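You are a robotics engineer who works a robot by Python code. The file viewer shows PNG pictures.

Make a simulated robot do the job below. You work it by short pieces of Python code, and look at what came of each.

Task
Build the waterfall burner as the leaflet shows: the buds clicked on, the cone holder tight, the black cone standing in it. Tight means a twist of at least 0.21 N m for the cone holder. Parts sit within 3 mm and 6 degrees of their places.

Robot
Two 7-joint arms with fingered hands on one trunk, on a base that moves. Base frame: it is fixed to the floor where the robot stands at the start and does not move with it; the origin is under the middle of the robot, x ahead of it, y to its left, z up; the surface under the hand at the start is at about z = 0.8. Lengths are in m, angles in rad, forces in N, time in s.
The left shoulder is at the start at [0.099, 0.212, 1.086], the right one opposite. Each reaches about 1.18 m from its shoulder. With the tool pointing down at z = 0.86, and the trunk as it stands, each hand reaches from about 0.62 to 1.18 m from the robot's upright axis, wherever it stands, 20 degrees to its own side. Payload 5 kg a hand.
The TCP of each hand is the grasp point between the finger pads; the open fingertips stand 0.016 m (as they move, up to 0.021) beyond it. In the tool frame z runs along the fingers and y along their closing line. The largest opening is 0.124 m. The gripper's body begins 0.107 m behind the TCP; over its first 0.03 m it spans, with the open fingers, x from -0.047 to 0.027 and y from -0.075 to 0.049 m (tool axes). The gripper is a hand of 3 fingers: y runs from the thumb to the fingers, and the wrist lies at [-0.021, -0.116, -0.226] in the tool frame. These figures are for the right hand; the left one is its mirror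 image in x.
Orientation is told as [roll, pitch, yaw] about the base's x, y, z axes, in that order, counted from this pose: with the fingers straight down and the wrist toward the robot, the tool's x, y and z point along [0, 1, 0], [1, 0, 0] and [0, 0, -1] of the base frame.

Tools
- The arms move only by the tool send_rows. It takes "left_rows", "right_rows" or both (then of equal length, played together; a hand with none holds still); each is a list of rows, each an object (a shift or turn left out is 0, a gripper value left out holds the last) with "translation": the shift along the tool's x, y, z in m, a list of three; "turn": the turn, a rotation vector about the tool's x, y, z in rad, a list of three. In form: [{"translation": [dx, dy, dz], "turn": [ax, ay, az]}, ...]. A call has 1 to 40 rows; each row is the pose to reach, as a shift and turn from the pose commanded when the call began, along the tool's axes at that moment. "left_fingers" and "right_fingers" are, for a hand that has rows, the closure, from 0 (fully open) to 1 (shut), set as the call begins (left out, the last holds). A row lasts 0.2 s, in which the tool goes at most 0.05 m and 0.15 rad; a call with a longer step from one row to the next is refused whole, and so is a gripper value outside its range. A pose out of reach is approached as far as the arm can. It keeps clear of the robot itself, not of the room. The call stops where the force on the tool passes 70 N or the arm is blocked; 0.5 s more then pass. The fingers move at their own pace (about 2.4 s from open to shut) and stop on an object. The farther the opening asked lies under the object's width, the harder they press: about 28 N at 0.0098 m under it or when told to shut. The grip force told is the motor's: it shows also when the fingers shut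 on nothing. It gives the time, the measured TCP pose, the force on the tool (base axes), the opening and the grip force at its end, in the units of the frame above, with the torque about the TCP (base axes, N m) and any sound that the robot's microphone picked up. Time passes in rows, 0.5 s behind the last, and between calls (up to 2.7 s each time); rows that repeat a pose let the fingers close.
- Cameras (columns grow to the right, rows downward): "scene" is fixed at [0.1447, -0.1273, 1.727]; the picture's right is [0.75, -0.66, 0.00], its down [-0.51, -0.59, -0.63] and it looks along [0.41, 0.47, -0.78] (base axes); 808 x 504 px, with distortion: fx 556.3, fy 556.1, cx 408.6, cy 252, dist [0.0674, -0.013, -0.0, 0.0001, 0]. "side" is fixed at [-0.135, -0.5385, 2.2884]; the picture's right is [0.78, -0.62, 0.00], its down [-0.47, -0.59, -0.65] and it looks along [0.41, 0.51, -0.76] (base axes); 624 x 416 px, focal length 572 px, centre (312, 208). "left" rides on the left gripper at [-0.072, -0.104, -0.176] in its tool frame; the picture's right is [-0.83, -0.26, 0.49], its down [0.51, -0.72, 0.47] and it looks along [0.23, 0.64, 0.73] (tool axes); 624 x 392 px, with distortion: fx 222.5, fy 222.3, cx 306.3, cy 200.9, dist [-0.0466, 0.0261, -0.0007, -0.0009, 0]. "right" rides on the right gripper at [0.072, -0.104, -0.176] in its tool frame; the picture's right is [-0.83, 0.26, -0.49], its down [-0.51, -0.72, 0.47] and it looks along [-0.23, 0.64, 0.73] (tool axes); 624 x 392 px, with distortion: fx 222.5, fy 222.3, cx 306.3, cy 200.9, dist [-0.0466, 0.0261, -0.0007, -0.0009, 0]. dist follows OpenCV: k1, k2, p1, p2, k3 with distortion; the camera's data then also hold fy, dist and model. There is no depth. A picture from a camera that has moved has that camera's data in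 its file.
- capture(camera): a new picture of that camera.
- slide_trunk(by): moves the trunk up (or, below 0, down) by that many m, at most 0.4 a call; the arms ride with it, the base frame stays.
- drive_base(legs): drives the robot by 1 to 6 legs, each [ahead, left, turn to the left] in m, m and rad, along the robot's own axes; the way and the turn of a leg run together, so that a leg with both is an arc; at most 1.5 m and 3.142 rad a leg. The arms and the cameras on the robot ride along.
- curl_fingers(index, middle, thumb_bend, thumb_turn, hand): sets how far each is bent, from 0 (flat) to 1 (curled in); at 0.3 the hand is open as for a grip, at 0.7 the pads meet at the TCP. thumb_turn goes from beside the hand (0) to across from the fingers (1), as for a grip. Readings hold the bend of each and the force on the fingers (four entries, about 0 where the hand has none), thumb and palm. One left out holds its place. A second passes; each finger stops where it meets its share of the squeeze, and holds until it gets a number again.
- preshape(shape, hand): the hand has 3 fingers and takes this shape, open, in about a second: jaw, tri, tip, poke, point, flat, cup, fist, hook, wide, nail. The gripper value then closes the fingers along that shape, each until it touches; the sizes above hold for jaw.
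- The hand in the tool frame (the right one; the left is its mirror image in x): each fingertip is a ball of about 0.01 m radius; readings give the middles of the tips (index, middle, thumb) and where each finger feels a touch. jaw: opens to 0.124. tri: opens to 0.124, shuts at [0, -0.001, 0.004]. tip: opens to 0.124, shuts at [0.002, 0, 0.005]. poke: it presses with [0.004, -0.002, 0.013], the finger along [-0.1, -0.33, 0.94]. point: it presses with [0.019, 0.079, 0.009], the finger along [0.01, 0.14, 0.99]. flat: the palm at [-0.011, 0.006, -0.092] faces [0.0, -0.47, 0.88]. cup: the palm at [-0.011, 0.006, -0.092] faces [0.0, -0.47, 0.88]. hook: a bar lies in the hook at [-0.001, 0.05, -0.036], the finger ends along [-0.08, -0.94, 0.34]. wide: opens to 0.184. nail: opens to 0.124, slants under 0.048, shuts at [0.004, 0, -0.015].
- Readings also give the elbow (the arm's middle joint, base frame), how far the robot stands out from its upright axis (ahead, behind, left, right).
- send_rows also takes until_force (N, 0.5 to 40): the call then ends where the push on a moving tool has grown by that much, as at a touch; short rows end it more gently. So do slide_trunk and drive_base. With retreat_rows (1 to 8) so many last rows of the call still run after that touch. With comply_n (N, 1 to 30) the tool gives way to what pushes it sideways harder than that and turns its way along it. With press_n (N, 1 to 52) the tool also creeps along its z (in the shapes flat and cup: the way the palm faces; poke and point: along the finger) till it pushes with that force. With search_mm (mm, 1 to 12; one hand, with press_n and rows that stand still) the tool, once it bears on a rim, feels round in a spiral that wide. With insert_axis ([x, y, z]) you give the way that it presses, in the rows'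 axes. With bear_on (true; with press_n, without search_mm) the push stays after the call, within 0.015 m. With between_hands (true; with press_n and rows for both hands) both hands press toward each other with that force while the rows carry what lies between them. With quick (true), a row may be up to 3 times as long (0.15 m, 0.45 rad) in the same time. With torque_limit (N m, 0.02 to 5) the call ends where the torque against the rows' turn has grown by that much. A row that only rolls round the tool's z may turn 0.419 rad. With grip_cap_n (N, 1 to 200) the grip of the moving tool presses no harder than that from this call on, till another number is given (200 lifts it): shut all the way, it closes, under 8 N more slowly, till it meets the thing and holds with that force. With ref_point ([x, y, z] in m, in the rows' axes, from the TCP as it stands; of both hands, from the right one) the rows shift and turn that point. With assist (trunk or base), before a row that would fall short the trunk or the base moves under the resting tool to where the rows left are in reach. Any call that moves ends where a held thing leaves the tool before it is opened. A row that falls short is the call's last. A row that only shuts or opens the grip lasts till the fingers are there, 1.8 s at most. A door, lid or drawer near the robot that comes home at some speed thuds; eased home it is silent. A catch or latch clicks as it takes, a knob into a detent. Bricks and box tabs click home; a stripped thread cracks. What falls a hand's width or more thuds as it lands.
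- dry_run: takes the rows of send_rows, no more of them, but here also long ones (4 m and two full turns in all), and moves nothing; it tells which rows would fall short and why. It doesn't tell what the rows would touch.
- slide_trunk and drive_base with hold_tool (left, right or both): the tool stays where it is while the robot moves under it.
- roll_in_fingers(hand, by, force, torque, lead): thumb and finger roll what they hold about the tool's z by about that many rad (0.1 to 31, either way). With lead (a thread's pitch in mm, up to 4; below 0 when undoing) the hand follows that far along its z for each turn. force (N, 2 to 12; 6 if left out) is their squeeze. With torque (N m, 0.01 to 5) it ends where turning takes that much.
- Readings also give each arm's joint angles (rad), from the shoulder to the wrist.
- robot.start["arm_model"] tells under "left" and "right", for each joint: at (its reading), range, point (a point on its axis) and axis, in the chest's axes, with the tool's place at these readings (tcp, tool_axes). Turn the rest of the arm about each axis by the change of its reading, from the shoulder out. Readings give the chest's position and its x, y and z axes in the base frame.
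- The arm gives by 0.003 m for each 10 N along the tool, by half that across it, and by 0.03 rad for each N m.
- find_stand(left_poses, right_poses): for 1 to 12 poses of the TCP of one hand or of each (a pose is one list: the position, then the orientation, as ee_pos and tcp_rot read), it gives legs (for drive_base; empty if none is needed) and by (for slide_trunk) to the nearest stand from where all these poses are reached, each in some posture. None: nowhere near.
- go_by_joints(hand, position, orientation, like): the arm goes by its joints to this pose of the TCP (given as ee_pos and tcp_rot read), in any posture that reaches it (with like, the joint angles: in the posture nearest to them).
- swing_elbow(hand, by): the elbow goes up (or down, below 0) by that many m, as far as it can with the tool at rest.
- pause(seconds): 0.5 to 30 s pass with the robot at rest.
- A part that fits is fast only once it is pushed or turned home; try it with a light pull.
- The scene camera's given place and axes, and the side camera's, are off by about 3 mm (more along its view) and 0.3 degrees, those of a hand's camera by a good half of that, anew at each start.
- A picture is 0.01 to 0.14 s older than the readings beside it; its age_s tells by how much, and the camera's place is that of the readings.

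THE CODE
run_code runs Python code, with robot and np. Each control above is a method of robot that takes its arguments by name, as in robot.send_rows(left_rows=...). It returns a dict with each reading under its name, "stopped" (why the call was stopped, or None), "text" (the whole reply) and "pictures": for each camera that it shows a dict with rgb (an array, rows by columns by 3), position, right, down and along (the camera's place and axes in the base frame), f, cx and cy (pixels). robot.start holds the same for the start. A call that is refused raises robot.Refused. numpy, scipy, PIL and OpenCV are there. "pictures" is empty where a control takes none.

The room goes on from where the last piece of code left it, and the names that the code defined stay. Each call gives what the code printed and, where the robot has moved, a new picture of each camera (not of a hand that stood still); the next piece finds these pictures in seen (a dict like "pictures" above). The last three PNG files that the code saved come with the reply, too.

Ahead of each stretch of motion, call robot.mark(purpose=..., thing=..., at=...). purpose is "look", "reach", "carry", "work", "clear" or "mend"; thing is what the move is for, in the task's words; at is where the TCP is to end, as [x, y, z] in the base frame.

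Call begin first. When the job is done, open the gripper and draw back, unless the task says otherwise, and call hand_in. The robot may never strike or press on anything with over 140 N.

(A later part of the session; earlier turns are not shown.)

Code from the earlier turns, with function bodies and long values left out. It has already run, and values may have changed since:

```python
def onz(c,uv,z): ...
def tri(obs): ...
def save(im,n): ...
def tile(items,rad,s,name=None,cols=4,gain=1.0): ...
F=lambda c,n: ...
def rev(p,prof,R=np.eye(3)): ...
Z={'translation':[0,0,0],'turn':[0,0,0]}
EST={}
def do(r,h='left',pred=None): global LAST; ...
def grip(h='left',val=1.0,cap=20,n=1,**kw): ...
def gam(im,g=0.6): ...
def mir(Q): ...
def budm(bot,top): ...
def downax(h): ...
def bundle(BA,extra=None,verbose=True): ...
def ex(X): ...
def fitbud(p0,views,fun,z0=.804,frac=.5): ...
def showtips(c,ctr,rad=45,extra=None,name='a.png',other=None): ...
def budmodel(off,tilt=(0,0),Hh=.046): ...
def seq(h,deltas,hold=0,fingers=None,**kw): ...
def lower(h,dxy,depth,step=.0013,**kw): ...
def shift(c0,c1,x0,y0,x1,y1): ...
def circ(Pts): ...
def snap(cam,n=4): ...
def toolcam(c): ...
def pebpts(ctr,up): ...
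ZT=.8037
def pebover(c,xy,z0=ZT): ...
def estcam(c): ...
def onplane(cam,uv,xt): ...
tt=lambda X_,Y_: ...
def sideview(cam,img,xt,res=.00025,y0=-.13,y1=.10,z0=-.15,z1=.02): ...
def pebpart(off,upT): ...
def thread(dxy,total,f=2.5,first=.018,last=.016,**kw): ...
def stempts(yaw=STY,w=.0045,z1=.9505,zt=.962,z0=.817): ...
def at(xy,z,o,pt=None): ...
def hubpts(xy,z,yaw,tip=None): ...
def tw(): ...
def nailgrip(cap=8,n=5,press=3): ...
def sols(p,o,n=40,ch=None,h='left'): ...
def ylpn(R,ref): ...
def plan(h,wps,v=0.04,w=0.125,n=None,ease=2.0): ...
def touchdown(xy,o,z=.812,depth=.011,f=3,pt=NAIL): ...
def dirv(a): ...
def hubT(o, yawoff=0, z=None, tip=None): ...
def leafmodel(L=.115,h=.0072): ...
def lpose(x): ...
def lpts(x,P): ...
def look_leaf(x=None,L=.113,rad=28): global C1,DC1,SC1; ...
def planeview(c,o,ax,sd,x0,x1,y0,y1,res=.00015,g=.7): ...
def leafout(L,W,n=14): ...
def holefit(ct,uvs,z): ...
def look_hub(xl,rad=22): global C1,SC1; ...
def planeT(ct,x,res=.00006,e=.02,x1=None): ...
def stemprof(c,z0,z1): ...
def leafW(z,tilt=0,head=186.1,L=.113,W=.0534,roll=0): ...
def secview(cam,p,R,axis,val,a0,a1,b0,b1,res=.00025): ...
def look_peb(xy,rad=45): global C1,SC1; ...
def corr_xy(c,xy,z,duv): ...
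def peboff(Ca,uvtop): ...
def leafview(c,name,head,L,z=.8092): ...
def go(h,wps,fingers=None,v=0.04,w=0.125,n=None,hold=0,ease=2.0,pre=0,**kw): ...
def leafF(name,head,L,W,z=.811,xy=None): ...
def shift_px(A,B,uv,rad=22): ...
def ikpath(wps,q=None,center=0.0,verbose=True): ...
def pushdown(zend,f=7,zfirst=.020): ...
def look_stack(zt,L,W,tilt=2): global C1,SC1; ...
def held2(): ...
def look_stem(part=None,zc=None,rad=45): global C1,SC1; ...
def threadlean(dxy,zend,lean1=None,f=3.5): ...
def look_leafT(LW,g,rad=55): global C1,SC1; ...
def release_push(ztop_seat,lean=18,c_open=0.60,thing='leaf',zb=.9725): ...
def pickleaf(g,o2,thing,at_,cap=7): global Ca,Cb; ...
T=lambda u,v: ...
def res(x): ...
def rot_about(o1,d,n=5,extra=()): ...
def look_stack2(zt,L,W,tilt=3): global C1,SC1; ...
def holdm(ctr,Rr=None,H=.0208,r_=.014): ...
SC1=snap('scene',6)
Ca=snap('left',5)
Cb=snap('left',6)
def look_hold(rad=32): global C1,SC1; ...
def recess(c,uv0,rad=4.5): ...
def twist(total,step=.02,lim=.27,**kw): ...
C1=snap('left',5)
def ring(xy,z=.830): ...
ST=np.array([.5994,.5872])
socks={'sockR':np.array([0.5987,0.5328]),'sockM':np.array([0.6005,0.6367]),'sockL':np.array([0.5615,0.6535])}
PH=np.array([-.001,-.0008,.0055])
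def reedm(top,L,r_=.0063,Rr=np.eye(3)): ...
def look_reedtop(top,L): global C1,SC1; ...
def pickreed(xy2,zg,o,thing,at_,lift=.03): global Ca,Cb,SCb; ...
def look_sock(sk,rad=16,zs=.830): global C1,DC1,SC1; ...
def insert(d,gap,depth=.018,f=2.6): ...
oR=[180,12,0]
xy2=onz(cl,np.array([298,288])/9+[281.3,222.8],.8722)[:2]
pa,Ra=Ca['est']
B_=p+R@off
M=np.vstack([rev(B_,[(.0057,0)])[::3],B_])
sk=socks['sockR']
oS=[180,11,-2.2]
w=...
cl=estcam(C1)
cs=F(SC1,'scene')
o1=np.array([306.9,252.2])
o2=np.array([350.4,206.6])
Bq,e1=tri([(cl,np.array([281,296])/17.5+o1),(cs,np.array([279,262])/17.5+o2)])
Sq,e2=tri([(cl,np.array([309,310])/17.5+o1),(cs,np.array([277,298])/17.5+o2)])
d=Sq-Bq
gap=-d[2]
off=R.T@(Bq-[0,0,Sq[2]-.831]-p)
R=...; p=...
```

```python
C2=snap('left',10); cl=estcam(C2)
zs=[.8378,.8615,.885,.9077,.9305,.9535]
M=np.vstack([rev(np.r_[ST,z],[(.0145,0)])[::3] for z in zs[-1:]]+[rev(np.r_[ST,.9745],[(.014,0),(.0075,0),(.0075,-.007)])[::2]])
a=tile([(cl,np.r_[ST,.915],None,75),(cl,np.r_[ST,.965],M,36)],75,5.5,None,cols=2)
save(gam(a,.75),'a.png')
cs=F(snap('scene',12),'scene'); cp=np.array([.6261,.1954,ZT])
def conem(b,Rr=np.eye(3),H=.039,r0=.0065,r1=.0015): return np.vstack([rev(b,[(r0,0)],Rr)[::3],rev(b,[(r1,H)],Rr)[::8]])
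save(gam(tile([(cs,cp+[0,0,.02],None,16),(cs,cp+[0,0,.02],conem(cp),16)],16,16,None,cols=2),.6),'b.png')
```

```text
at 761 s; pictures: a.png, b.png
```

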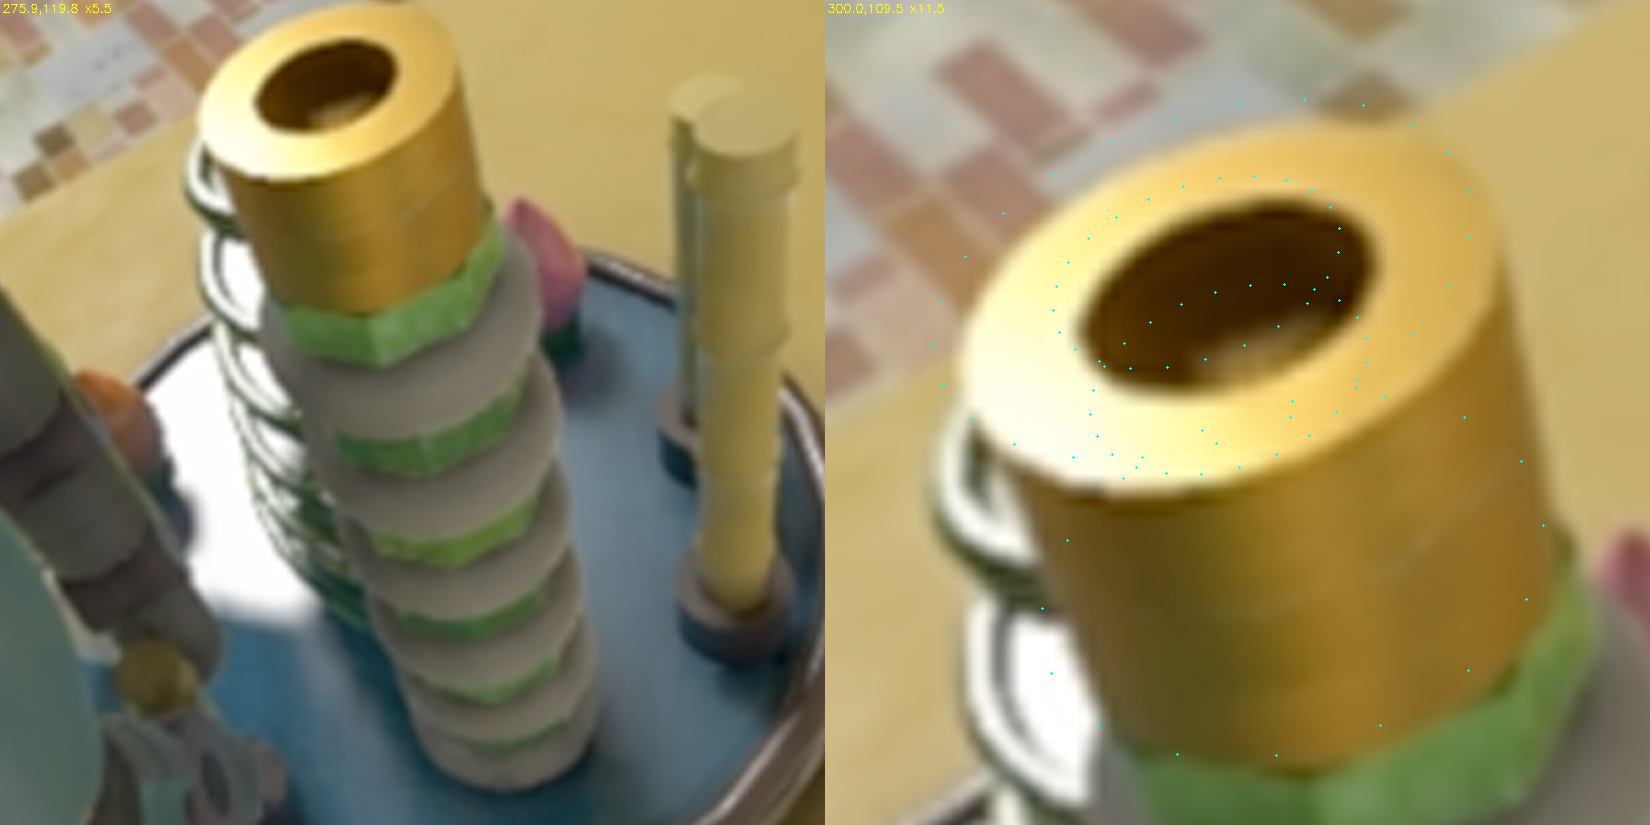

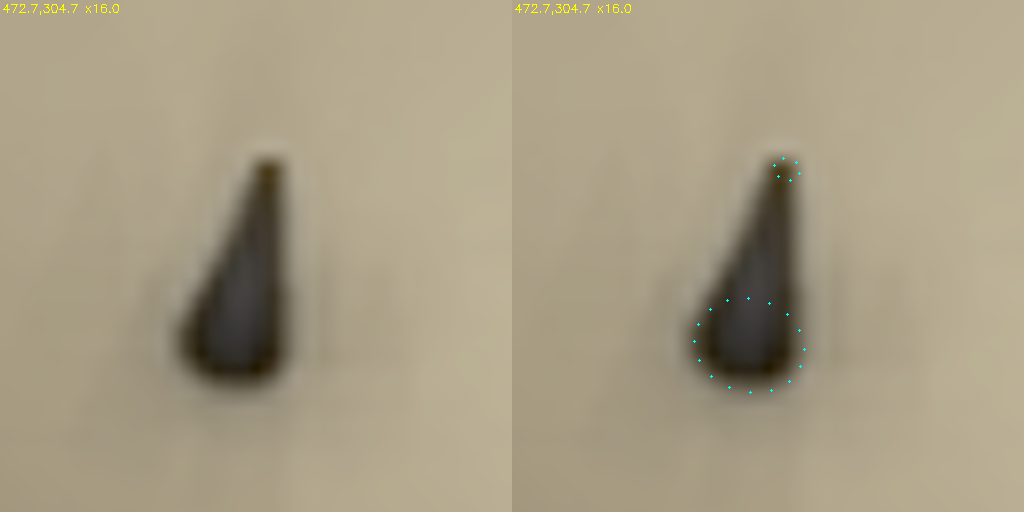

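```python
xyC=np.array([.6259,.1956]); oC=[130,-7,-2.3]
p,R=EST['left']
wA=[(p+[0,-.001,.025],[180,11,-2.2]),(p+[0,-.008,.05],[179,11,-2.2])]
wB=[(np.array([.608,.44,.93]),[165,5,-2.2]),(np.array([.624,.225,.895]),[134,-6,-2.3]),(at(xyC,.858,oC,PH),oC)]
ikpath([('a',p_,o_) for p_,o_ in wA+wB]+[('low',at(xyC,.826,oC,PH),oC),('up',np.array([.62,.3,.98]),[127,-7,-2.3]),('up2',np.array([.603,.55,1.025]),[122,-7,-2.3]),('h',at(ST,.99,[122,-7,-2.3],PH),[122,-7,-2.3])])
```

```text
a err 0.0000 margin 0.23 [ 1.8   0.92 -2.05  1.31 -1.36  1.78  0.42] elbow [0.35 0.57 1.32]
a err 0.0000 margin 0.20 [ 1.84  0.93 -2.05  1.35 -1.36  1.81  0.43] elbow [0.34 0.58 1.33]
a err 0.0000 margin 0.20 [ 1.85  0.88 -2.03  1.47 -1.37  1.81  0.33] elbow [0.36 0.56 1.33]
a err 0.0000 margin 0.20 [ 1.78  0.57 -1.99  1.51 -1.41  1.79  0.09] elbow [0.45 0.44 1.31]
a err 0.0000 margin 0.22 [ 1.74  0.5  -2.    1.46 -1.43  1.77  0.05] elbow [0.46 0.41 1.29]
low err 0.0000 margin 0.24 [ 1.7   0.48 -2.01  1.42 -1.46  1.74  0.03] elbow [0.47 0.4  1.27]
up err 0.0000 margin 0.12 [ 1.92  0.72 -2.    1.63 -1.45  1.88 -0.08] elbow [0.41 0.5  1.36]
up2 err 0.0000 margin 0.11 [ 2.06  1.07 -2.1   1.61 -1.71  1.89 -0.56] elbow [0.29 0.61 1.39]
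h err 0.0000 margin 0.12 [ 2.03  1.09 -2.13  1.56 -1.75  1.83 -0.62] elbow [0.28 0.62 1.37]
at 761 s; pictures: none, as the robot has not moved
```

```python
robot.mark(purpose='clear',thing='short reed',at=wA[-1][0].round(4).tolist())
r=go('left',wA,fingers=0.81,v=.014,ease=1.5,pre=2)
robot.mark(purpose='reach',thing='black cone',at=at(xyC,.826,oC,PH).round(4).tolist())
r=go('left',wB,v=.034,w=.12,ease=2.5,hold=1)
C1=snap('left',6); SC1=snap('scene',10); cl=estcam(C1); cs=F(SC1,'scene'); p,R=EST['left']
M=np.vstack([conem(np.r_[xyC,ZT]),p+R@PH]); ctr=np.r_[xyC,.828]
save(gam(tile([(cl,ctr,M,30),(cs,ctr,M,24)],30,11,None,cols=2),.6),'a.png')
```

```text
t 764.7 stopped: None | left [0.6    0.5259 0.921 ] [178.89  10.76  -2.39] F [-1.1, -0.3, -0.4] T [-0.03, 0.0, -0.01] w 0.0236 g 0.1
   tips [[-0.002, 0.0212, 0.0045], [0.0128, -0.0046, -0.0572], [0.0008, -0.0229, 0.0036]] ff [0.0, 0.0, 0.0, 0.1, 0.1, 0.0] bend [0.62, 0.93, 0.63, 1.0] q [1.829, 0.939, -2.04, 1.354, -1.367, 1.812, 0.428] elb [0.3424, 0.5799, 1.329]
t 767.6 stopped: None | left [0.6255 0.1955 0.8629] [130.01  -6.64  -2.54] F [0.4, -0.6, 0.1] T [0.0, -0.03, -0.01] w 0.0236 g 0.1
   tips [[-0.002, 0.0212, 0.0045], [0.0128, -0.0046, -0.0572], [0.0008, -0.0229, 0.0036]] ff [0.0, 0.0, 0.0, 0.0, 0.0, 0.0] bend [0.62, 0.93, 0.63, 1.0] q [1.737, 0.499, -1.997, 1.466, -1.438, 1.773, 0.056] elb [0.466, 0.4136, 1.2907]
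at 768 s; pictures: scene, left, side, a.png
```

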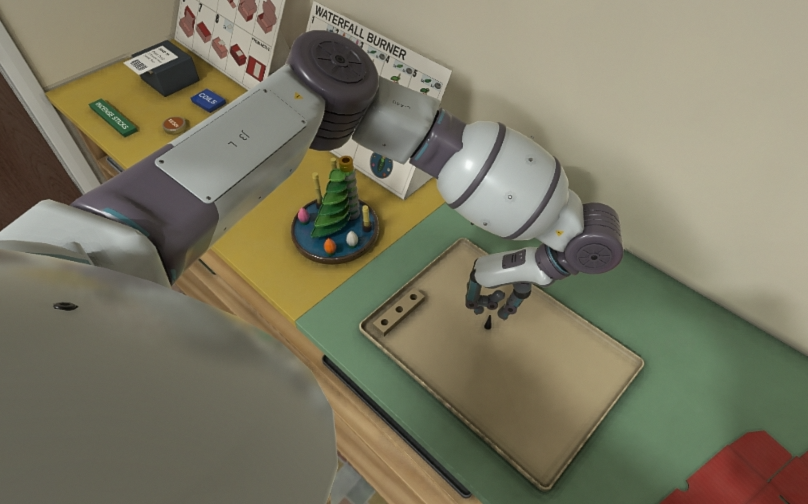

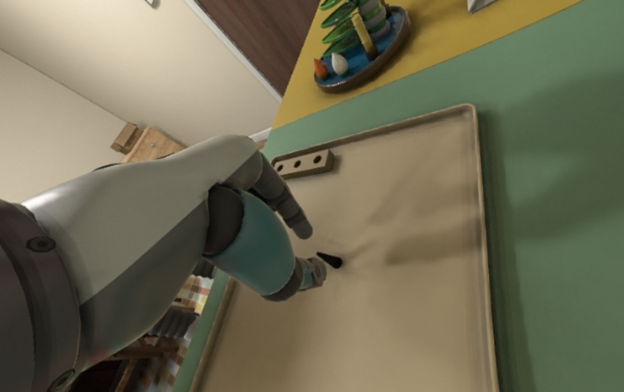

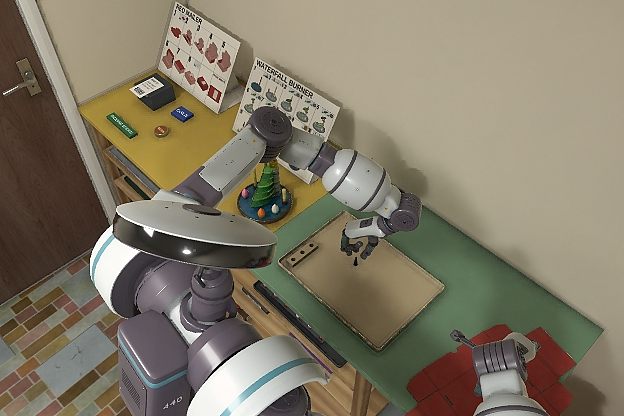

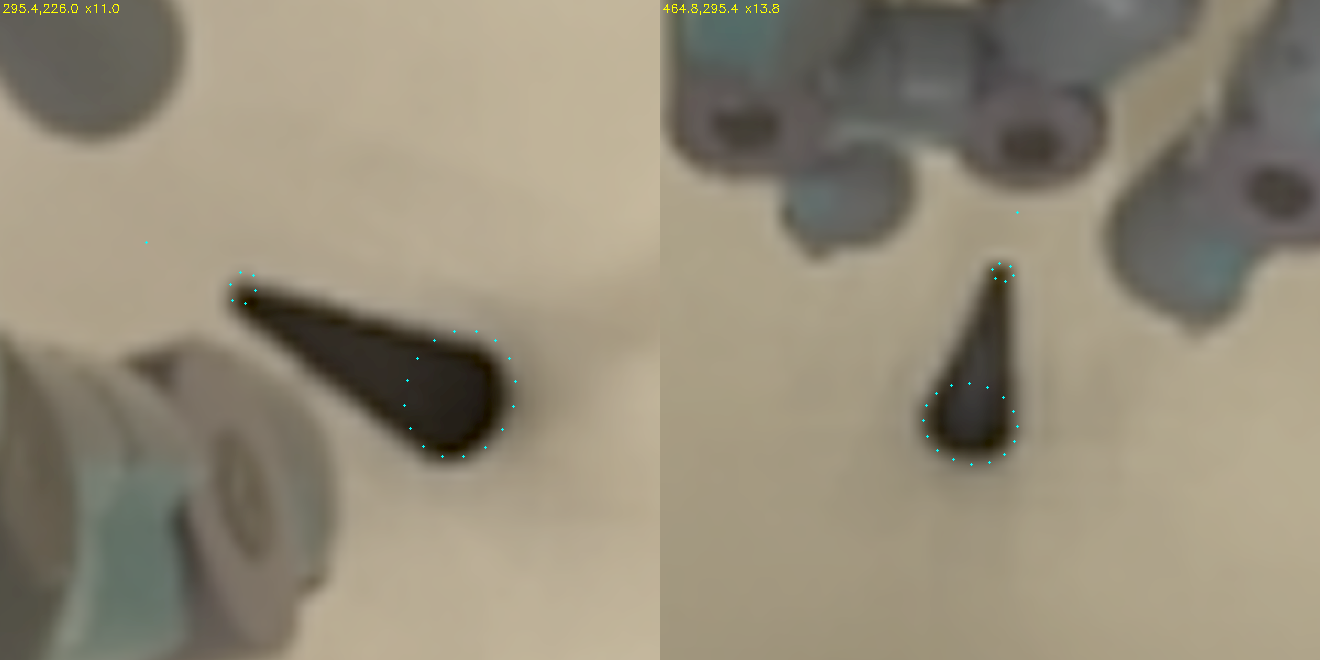

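```python
xy2=corr_xy(cl,xyC,.823,(-.36,.73)); print(xy2)
PH2=np.array([-.0018,-.0007,.0045])
r=go('left',[(at(xy2+[.0003,.0005],.846,oC,PH2),oC),(at(xy2+[.0003,.0005],.8255,oC,PH2),oC)],fingers=.85,v=.005,ease=1.5,hold=1,until_force=3); tw()
p,R=EST['left']; print('PH2',p+R@PH2)
C1=snap('left',6); SC1=snap('scene',10); cl=estcam(C1); cs=F(SC1,'scene')
M=np.vstack([conem(np.r_[xy2,ZT]),p+R@PH2]); ctr=np.r_[xy2,.823]
save(gam(tile([(cl,ctr,M,30),(cs,ctr,M,22)],30,11,None,cols=2),.6),'a.png')
```

```text
[0.6257 0.1948]
t 769.8 stopped: None | left [0.6243 0.1951 0.8318] [130.07  -7.27  -2.37] F [-0.2, -0.4, 0.1] T [-0.01, 0.01, 0.0] w 0.0187 g 0.1
   tips [[-0.0023, 0.0189, 0.0053], [0.0115, -0.0034, -0.0571], [0.0002, -0.02, 0.0032]] ff [0.0, 0.0, 0.0, 0.0, 0.1, 0.0] bend [0.62, 0.93, 0.64, 1.0] q [1.691, 0.48, -2.002, 1.421, -1.457, 1.742, 0.035] elb [0.4673, 0.4047, 1.2677]
   touch world [] tips z [0.8262 0.827 ]
PH2 [0.6258 0.1954 0.8263]
at 770 s; pictures: scene, left, side, a.png
```

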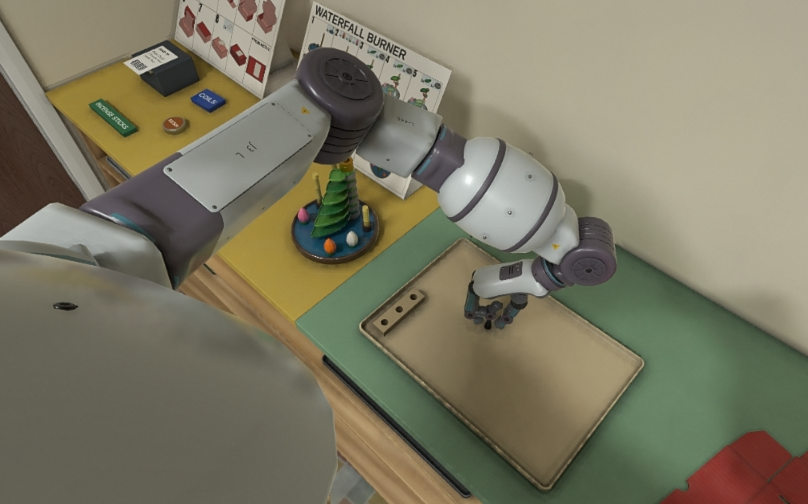

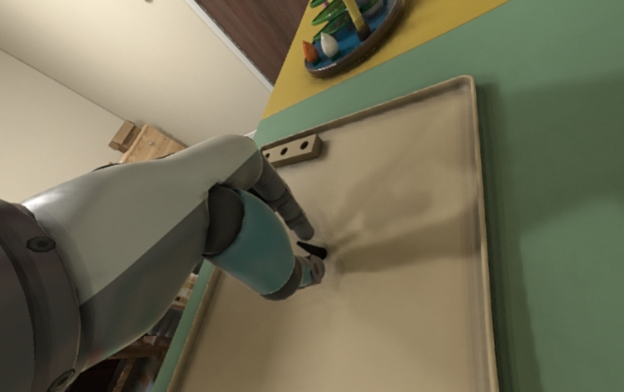

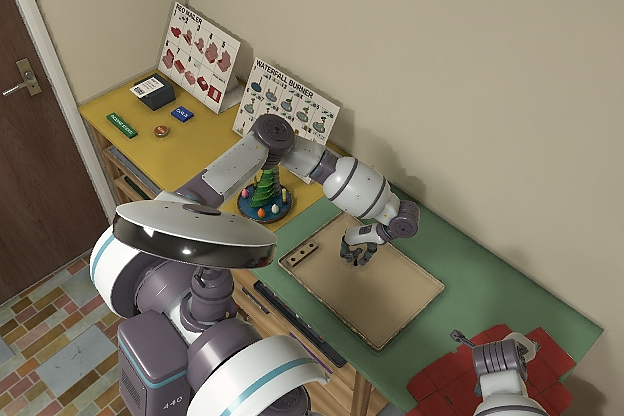

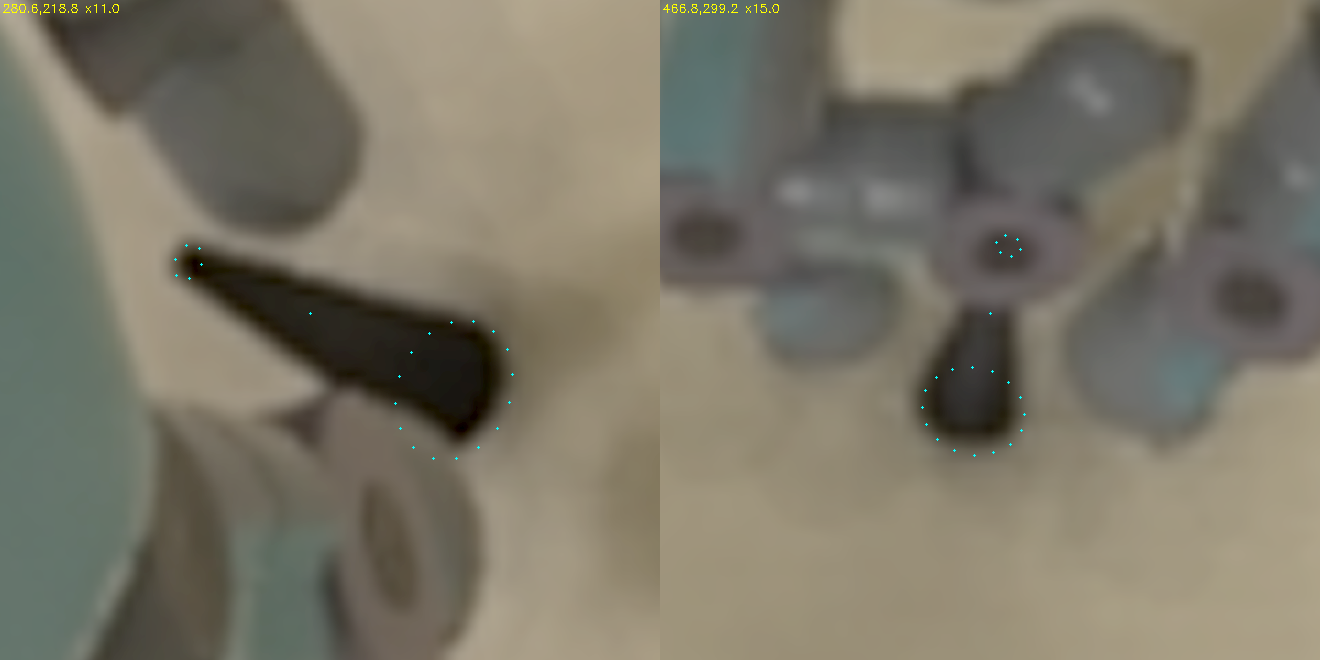

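```python
r=grip('left',1.0,cap=5,n=6); tw()
Ca=snap('left',6)
if held2():
    robot.mark(purpose='carry',thing='black cone',at=[.5994,.5872,.994])
    r=seq('left',[[0,0,d_] for d_ in (.001,.003,.006,.010,.015,.020)],hold=1); tw()
Cb=snap('left',6); SCb=snap('scene',10)
pa,Ra=Ca['est']; off=Ra.T@(np.r_[xy2,ZT]-pa); Rup=Ra.T; p,R=EST['left']; print(off)
Mt=conem(off,Rup)
save(gam(tile([(toolcam(Ca),PH2,Mt,26),(toolcam(Cb),PH2,Mt,26),(F(SCb,'scene'),p+R@PH2,Mt@R.T+p,22)],26,10,None,cols=3),.6),'a.png')
```

```text
t 771.8 stopped: None | left [0.6243 0.195  0.832 ] [130.07  -7.21  -2.37] F [0.1, -0.2, -0.3] T [0.01, 0.03, -0.01] w 0.0032 g 5.6
   tips [[-0.0034, 0.0104, 0.0067], [0.0118, -0.0039, -0.0679], [0.0003, -0.0128, 0.0037]] ff [4.9, 0.0, 0.1, 0.0, 5.0, 0.0] bend [0.67, 0.99, 0.68, 1.0] q [1.693, 0.48, -2.002, 1.421, -1.459, 1.742, 0.037] elb [0.4673, 0.4047, 1.2677]
   >> left_mean force: [-0.17, -0.16, 0.85]
   >> left_touch: [[-0.0024, 0.003, 0.0056], -, [-0.0012, -0.0047, 0.0051]]
   touch world [[0.6236, 0.1986, 0.8258], None, [0.6277, 0.1919, 0.8261]] tips z [0.8249 0.8274]
t 773.5 stopped: None | left [0.6247 0.1936 0.8502] [130.07  -7.21  -2.37] F [0.4, -0.1, -0.1] T [0.02, -0.02, -0.02] w 0.0031 g 5.0
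   tips [[-0.0034, 0.0104, 0.0067], [0.0118, -0.0039, -0.0679], [0.0003, -0.0128, 0.0037]] ff [4.7, 0.0, 0.1, 0.0, 4.9, 0.0] bend [0.67, 0.99, 0.68, 1.0] q [1.716, 0.492, -1.991, 1.447, -1.447, 1.763, 0.045] elb [0.4666, 0.4053, 1.2761]
   >> left_touch: [[-0.0019, 0.0035, 0.0051], -, [-0.0014, -0.0048, 0.0051]]
   touch world [[0.6231, 0.1979, 0.8457], None, [0.6281, 0.1913, 0.8454]] tips z [0.8442 0.8467]
[-0.0043 -0.0021  0.0274]
at 774 s; pictures: scene, left, side, a.png
```

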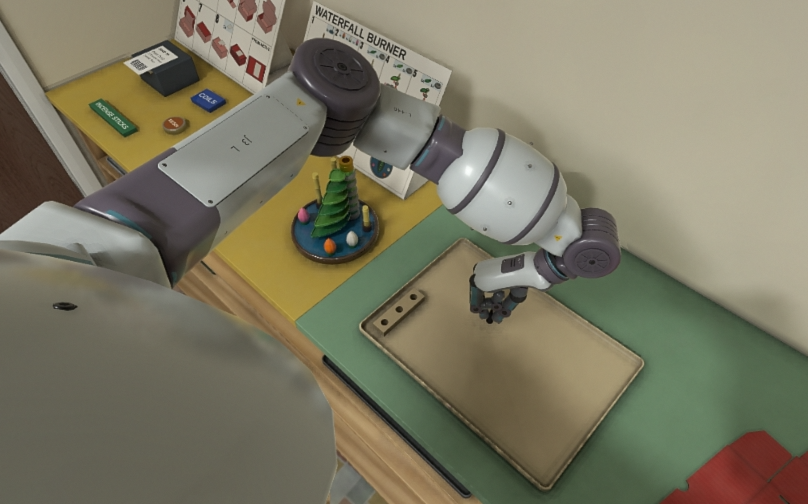

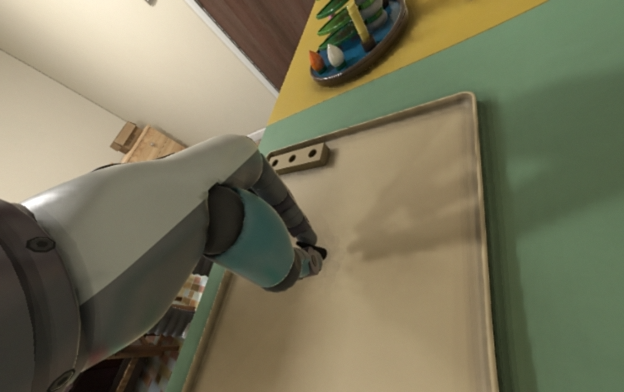

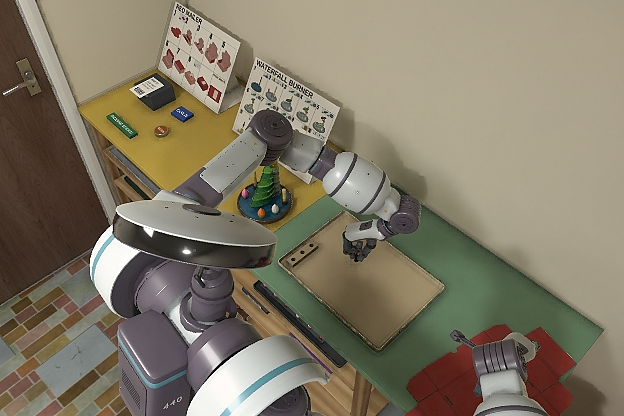

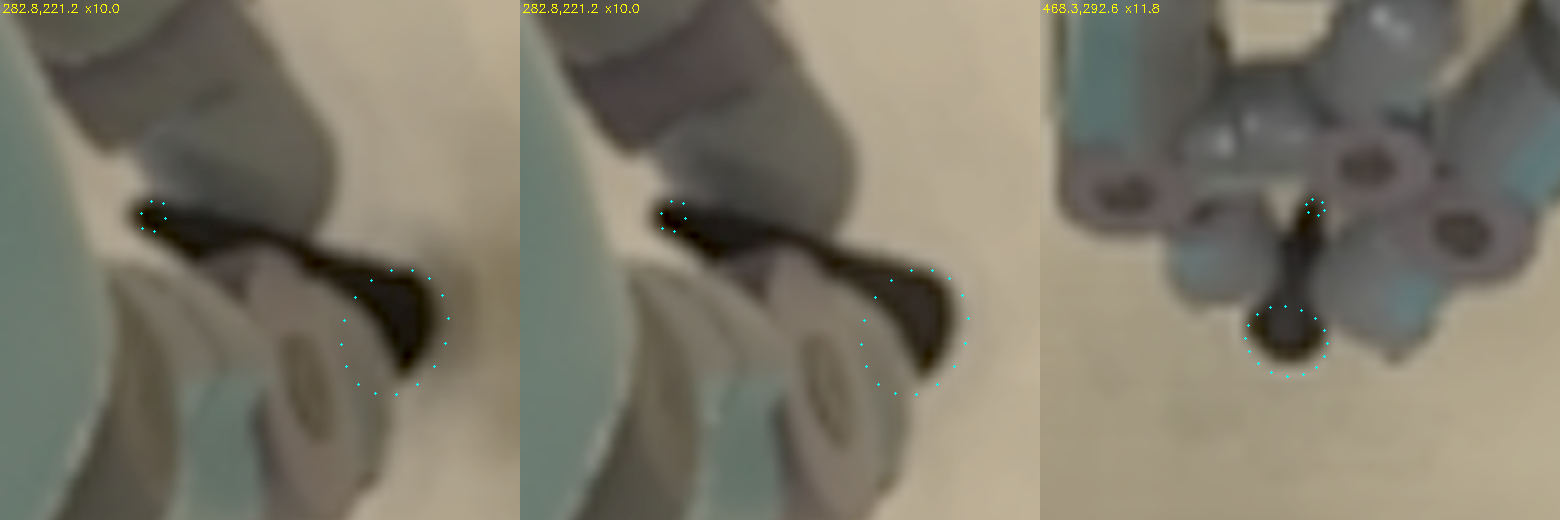

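```python
off=np.array([-.0041,-.0021,.0262]); oS=[124,-7.2,-2.35]
p,R=EST['left']
w=[(p+[-.002,.03,.07],[130,-7.2,-2.35]),(np.array([.612,.43,1.005]),[126,-7.2,-2.35]),(np.array([.601,.565,1.024]),[124,-7.2,-2.35]),(at(ST+[.0008,.0006],.981,oS,off),oS)]
r=go('left',w,v=.028,w=.1,ease=3,hold=1); tw()
def look_cone(rad=22):
    global C1,SC1
    C1=snap('left',6); SC1=snap('scene',12); cl=estcam(C1); cs=F(SC1,'scene'); p,R=EST['left']
    M=np.vstack([conem(off,Rup)@R.T+p,rev(np.r_[ST,.974],[(.014,0),(.0075,0)])[::3]]); ctr=np.r_[ST,.98]
    save(gam(tile([(cl,ctr,None,rad),(cl,ctr,M,rad),(cs,ctr,None,rad*.7),(cs,ctr,M,rad*.7)],rad,280/rad,None,cols=2),.6),'a.png'); print('base - stem',p+R@off-np.r_[ST,0])
look_cone()
```

```text
t 778.0 stopped: None | left [0.6    0.5903 1.0041] [123.81  -7.27  -2.19] F [-0.6, 0.5, -0.7] T [0.01, -0.02, -0.02] w 0.0027 g 5.1
   tips [[-0.0025, 0.0099, 0.0045], [0.0126, -0.0036, -0.0687], [-0.0002, -0.0139, 0.0041]] ff [4.5, 0.0, 0.0, 0.0, 4.8, 0.0] bend [0.68, 1.0, 0.68, 1.0] q [2.084, 1.084, -2.178, 1.553, -1.71, 1.834, -0.6] elb [0.2806, 0.6195, 1.3856]
   >> left_touch: [[-0.0021, 0.0029, 0.0054], -, [-0.0007, -0.0049, 0.005]]
   touch world [[0.5994, 0.5937, 0.9986], None, [0.6026, 0.5864, 0.9989]] tips z [0.9997 0.9995]
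base - stem [0.0018 0.0026 0.9775]
at 778 s; pictures: scene, left, side, a.png
```

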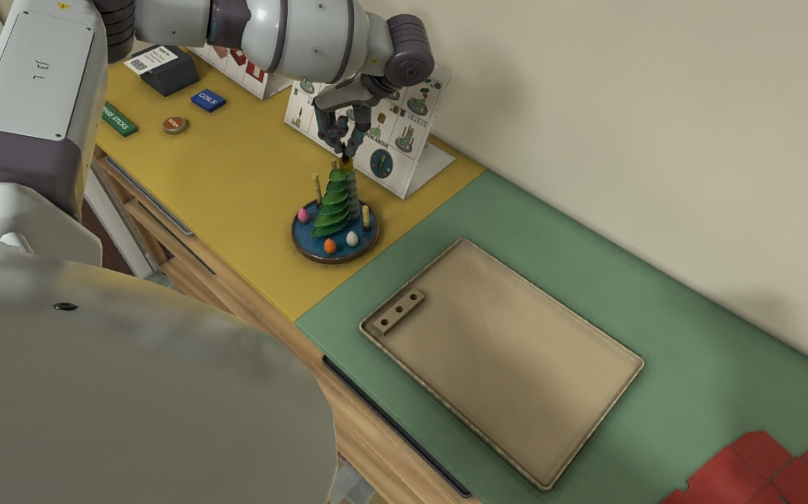

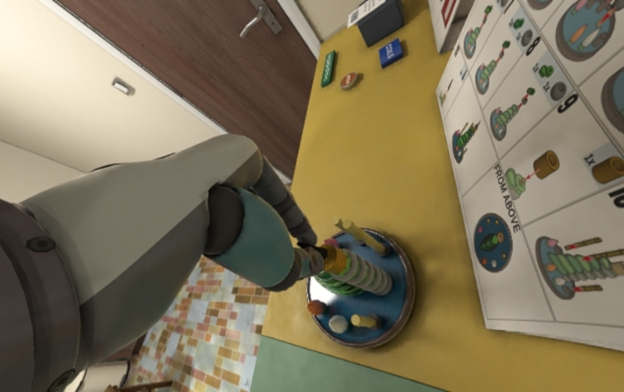

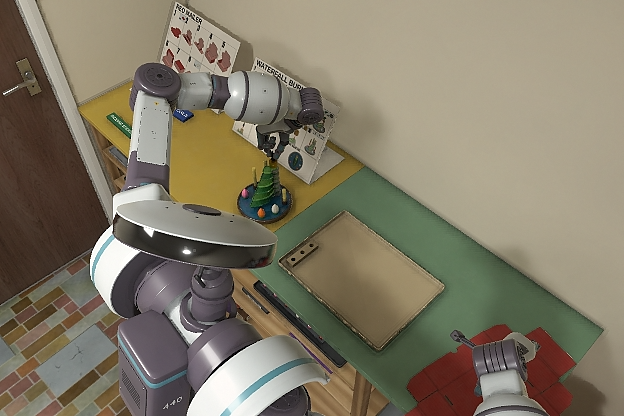

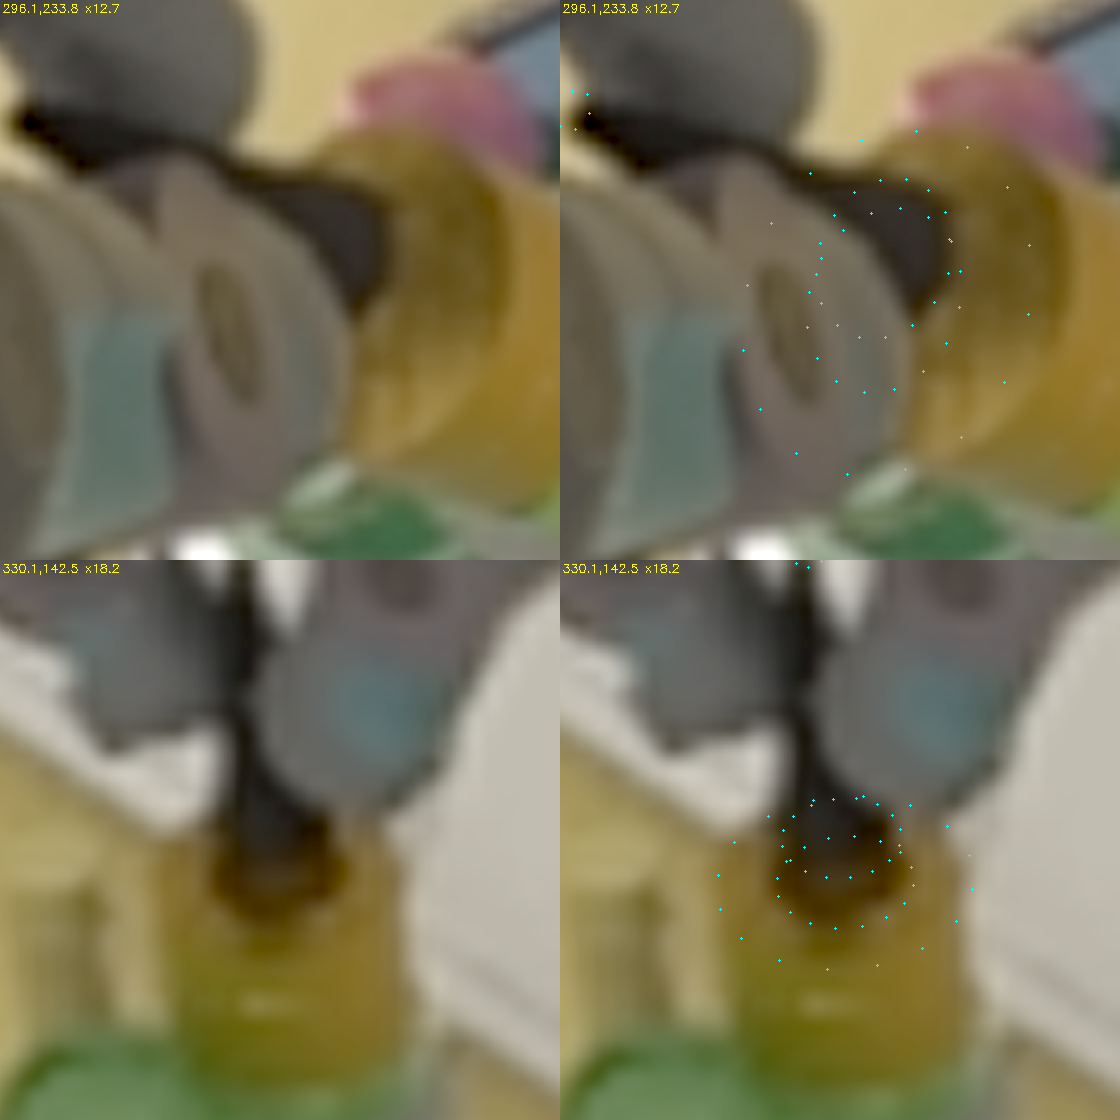

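```python
SC1=snap('scene',24); C1=snap('left',12); DC1=snap('side',24)
cl=estcam(C1); cs=F(SC1,'scene'); cd=F(DC1,'side'); p,R=EST['left']; ctr=np.r_[ST,.98]
Hq,e1=tri([(cl,np.array([365,290])/12.727+[296.1,233.8]),(cs,np.array([278,318])/18.18+[330.1,142.5])])
Bq,e2=tri([(cl,np.array([327,258])/12.727+[296.1,233.8]),(cs,np.array([281,273])/18.18+[330.1,142.5])])
print(Hq,e1,Bq,e2,Hq-Bq)
M=np.vstack([rev(Bq,[(.0064,0)])[::2],rev(Hq,[(.0138,0),(.0074,0)])[::2]])
im=tile([(cl,Hq,None,20),(cl,Hq,M,20),(cs,Hq,None,12),(cs,Hq,M,12)],20,14,None,cols=2)
save(gam(im,.5),'a.png')
```

```text
[0.6009 0.5895 0.9715] [array([-0.41, -0.8 ]), array([0.39, 0.25])] [0.6016 0.59   0.9777] [array([-0.12, -0.24]), array([0.11, 0.08])] [-0.0007 -0.0004 -0.0062]
at 778 s; pictures: a.png
```

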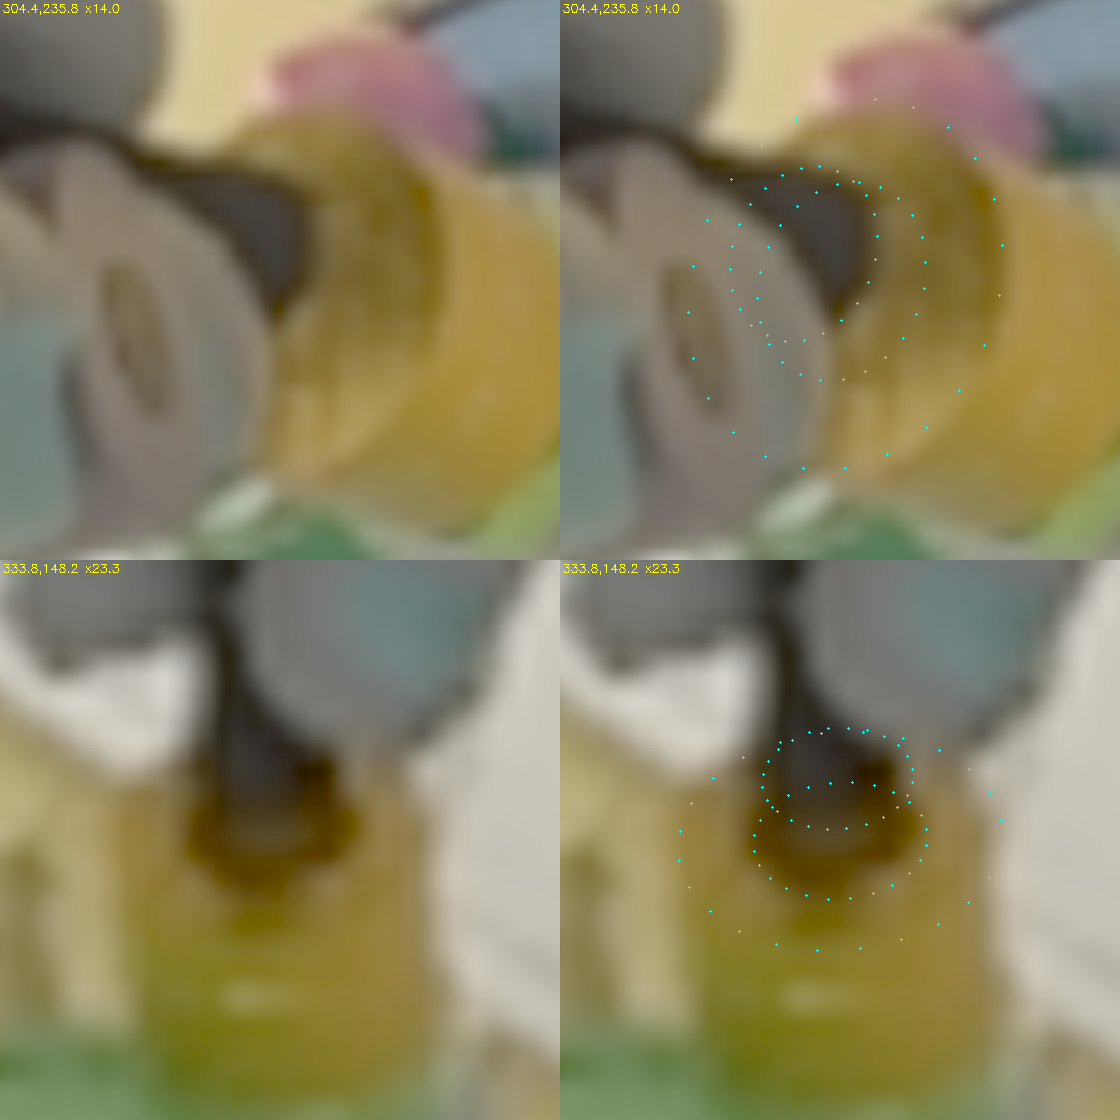

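```python
d=np.array([-.0008,-.0002,0]); p0=EST['left'][0].copy()
zs=np.r_[.0005,.002,.0035,.0035+np.arange(1,16)*.0009]
r=seq('left',[d+[0,0,-z] for z in zs],until_force=2.5); tw(); print('down',p0-EST['left'][0])
look_cone()
```

```text
t 781.7 stopped: stopped in row 16 (left hand): the force on the tool changed by as much as was asked; the commanded pose now lies on the row's line, as far along as the tool got | left [0.5974 0.5874 0.9945] [123.81  -7.21  -2.19] F [-0.2, 0.3, 1.0] T [0.02, 0.05, 0.0] w 0.0027 g 4.6
   tips [[-0.0025, 0.0099, 0.0045], [0.0126, -0.0036, -0.0687], [-0.0002, -0.0139, 0.0041]] ff [4.7, 0.0, 0.1, 0.0, 4.8, 0.0] bend [0.68, 1.0, 0.68, 1.0] q [2.065, 1.08, -2.176, 1.55, -1.714, 1.819, -0.592] elb [0.282, 0.6191, 1.381]
   >> left_touch: [[-0.0022, 0.0024, 0.0062], -, [-0.0008, -0.005, 0.0057]]
   >> stopped in row 16 (left hand): the force on the tool changed by as much as was asked; the commanded pose now lies on the row's line, as far along as the tool got
   touch world [[0.5971, 0.5904, 0.9882], None, [0.6001, 0.5835, 0.9886]] tips z [0.9901 0.9899]
down [0.0026 0.0029 0.0096]
base - stem [-0.0008 -0.0003  0.9679]
at 782 s; pictures: scene, left, side, a.png
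```

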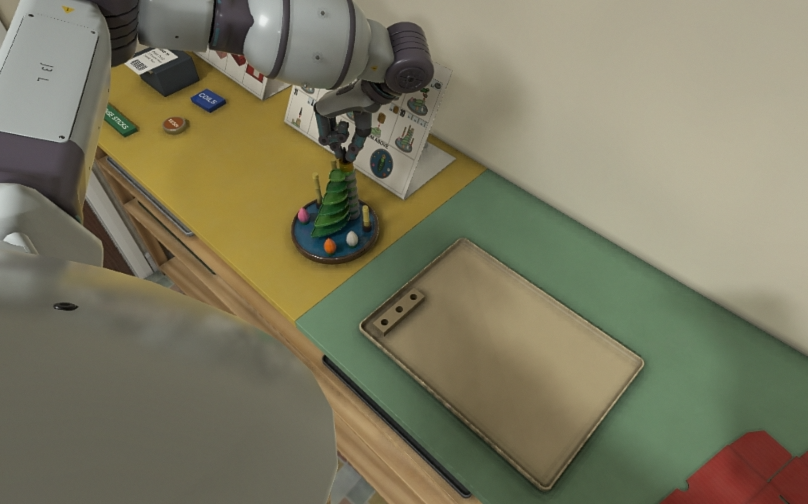

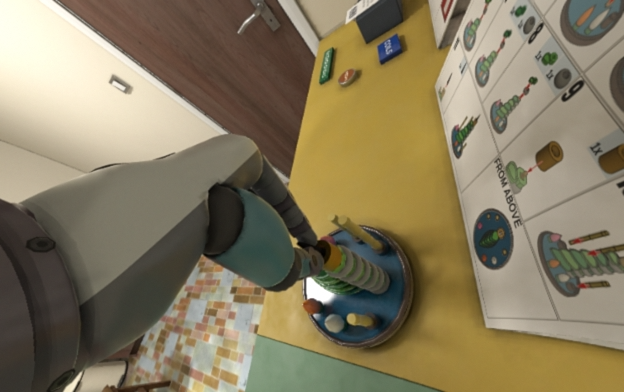

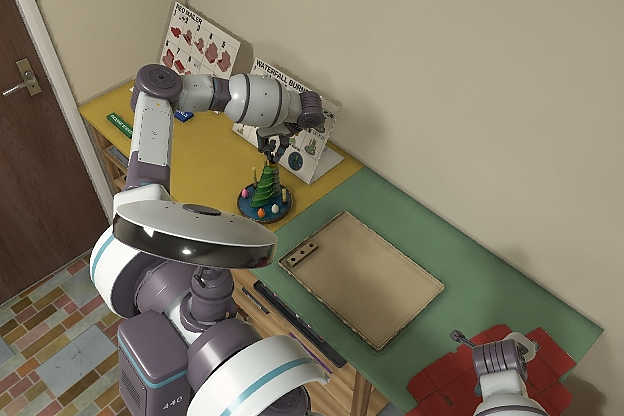

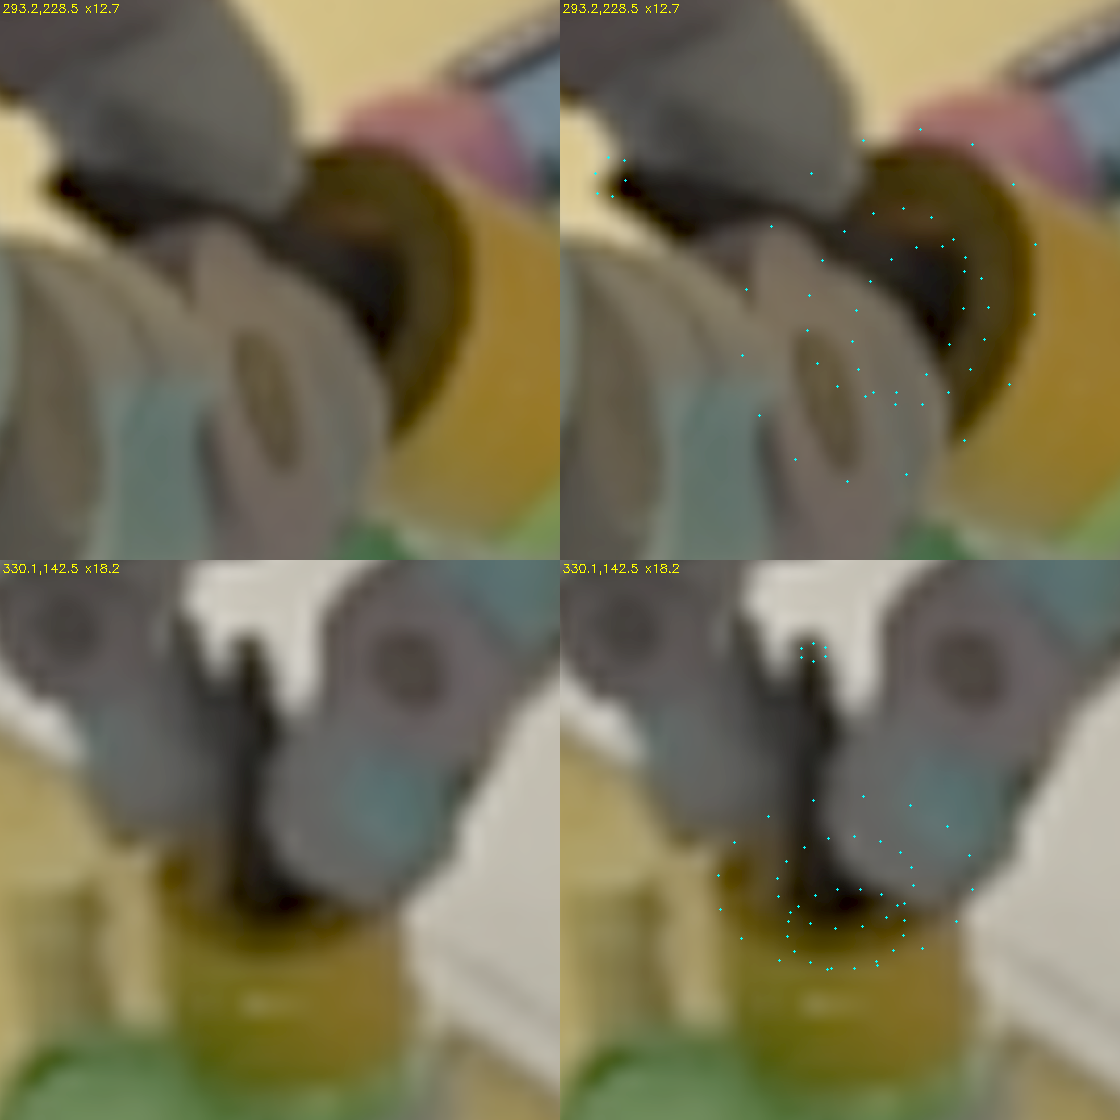

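```python
p,R=EST['left']; o=ylpn(R,124)
robot.mark(purpose='clear',thing='black cone',at=[.56,.50,1.07])
r=go('left',[(p+[0,0,.02],o),(p+[0,0,.046],[122,-5,-2])],fingers=0.72,v=.012,ease=1.5,pre=3)
C1=snap('left',8); SC1=snap('scene',16); cl=estcam(C1); cs=F(SC1,'scene')
M=np.vstack([conem(np.r_[ST,.967]),rev(np.r_[ST,.974],[(.014,0),(.0075,0)])[::3]]); ctr=np.r_[ST,.982]
save(gam(tile([(cl,ctr,None,26),(cl,ctr,M,26),(cs,ctr,None,16),(cs,ctr,M,16)],26,11,None,cols=2),.6),'a.png')
```

```text
t 785.1 stopped: None | left [0.5971 0.5879 1.0407] [122.1   -4.98  -2.01] F [0.2, -0.3, 0.5] T [0.0, 0.0, 0.02] w 0.0335 g 0.1
   tips [[-0.0008, 0.0276, 0.0045], [0.0119, -0.0044, -0.0578], [-0.0005, -0.0278, 0.0036]] ff [0.0, 0.0, 0.0, 0.1, 0.0, 0.1] bend [0.58, 0.93, 0.59, 1.0] q [2.131, 1.121, -2.152, 1.616, -1.751, 1.876, -0.6] elb [0.2652, 0.6275, 1.3937]
at 785 s; pictures: scene, left, side, a.png
```

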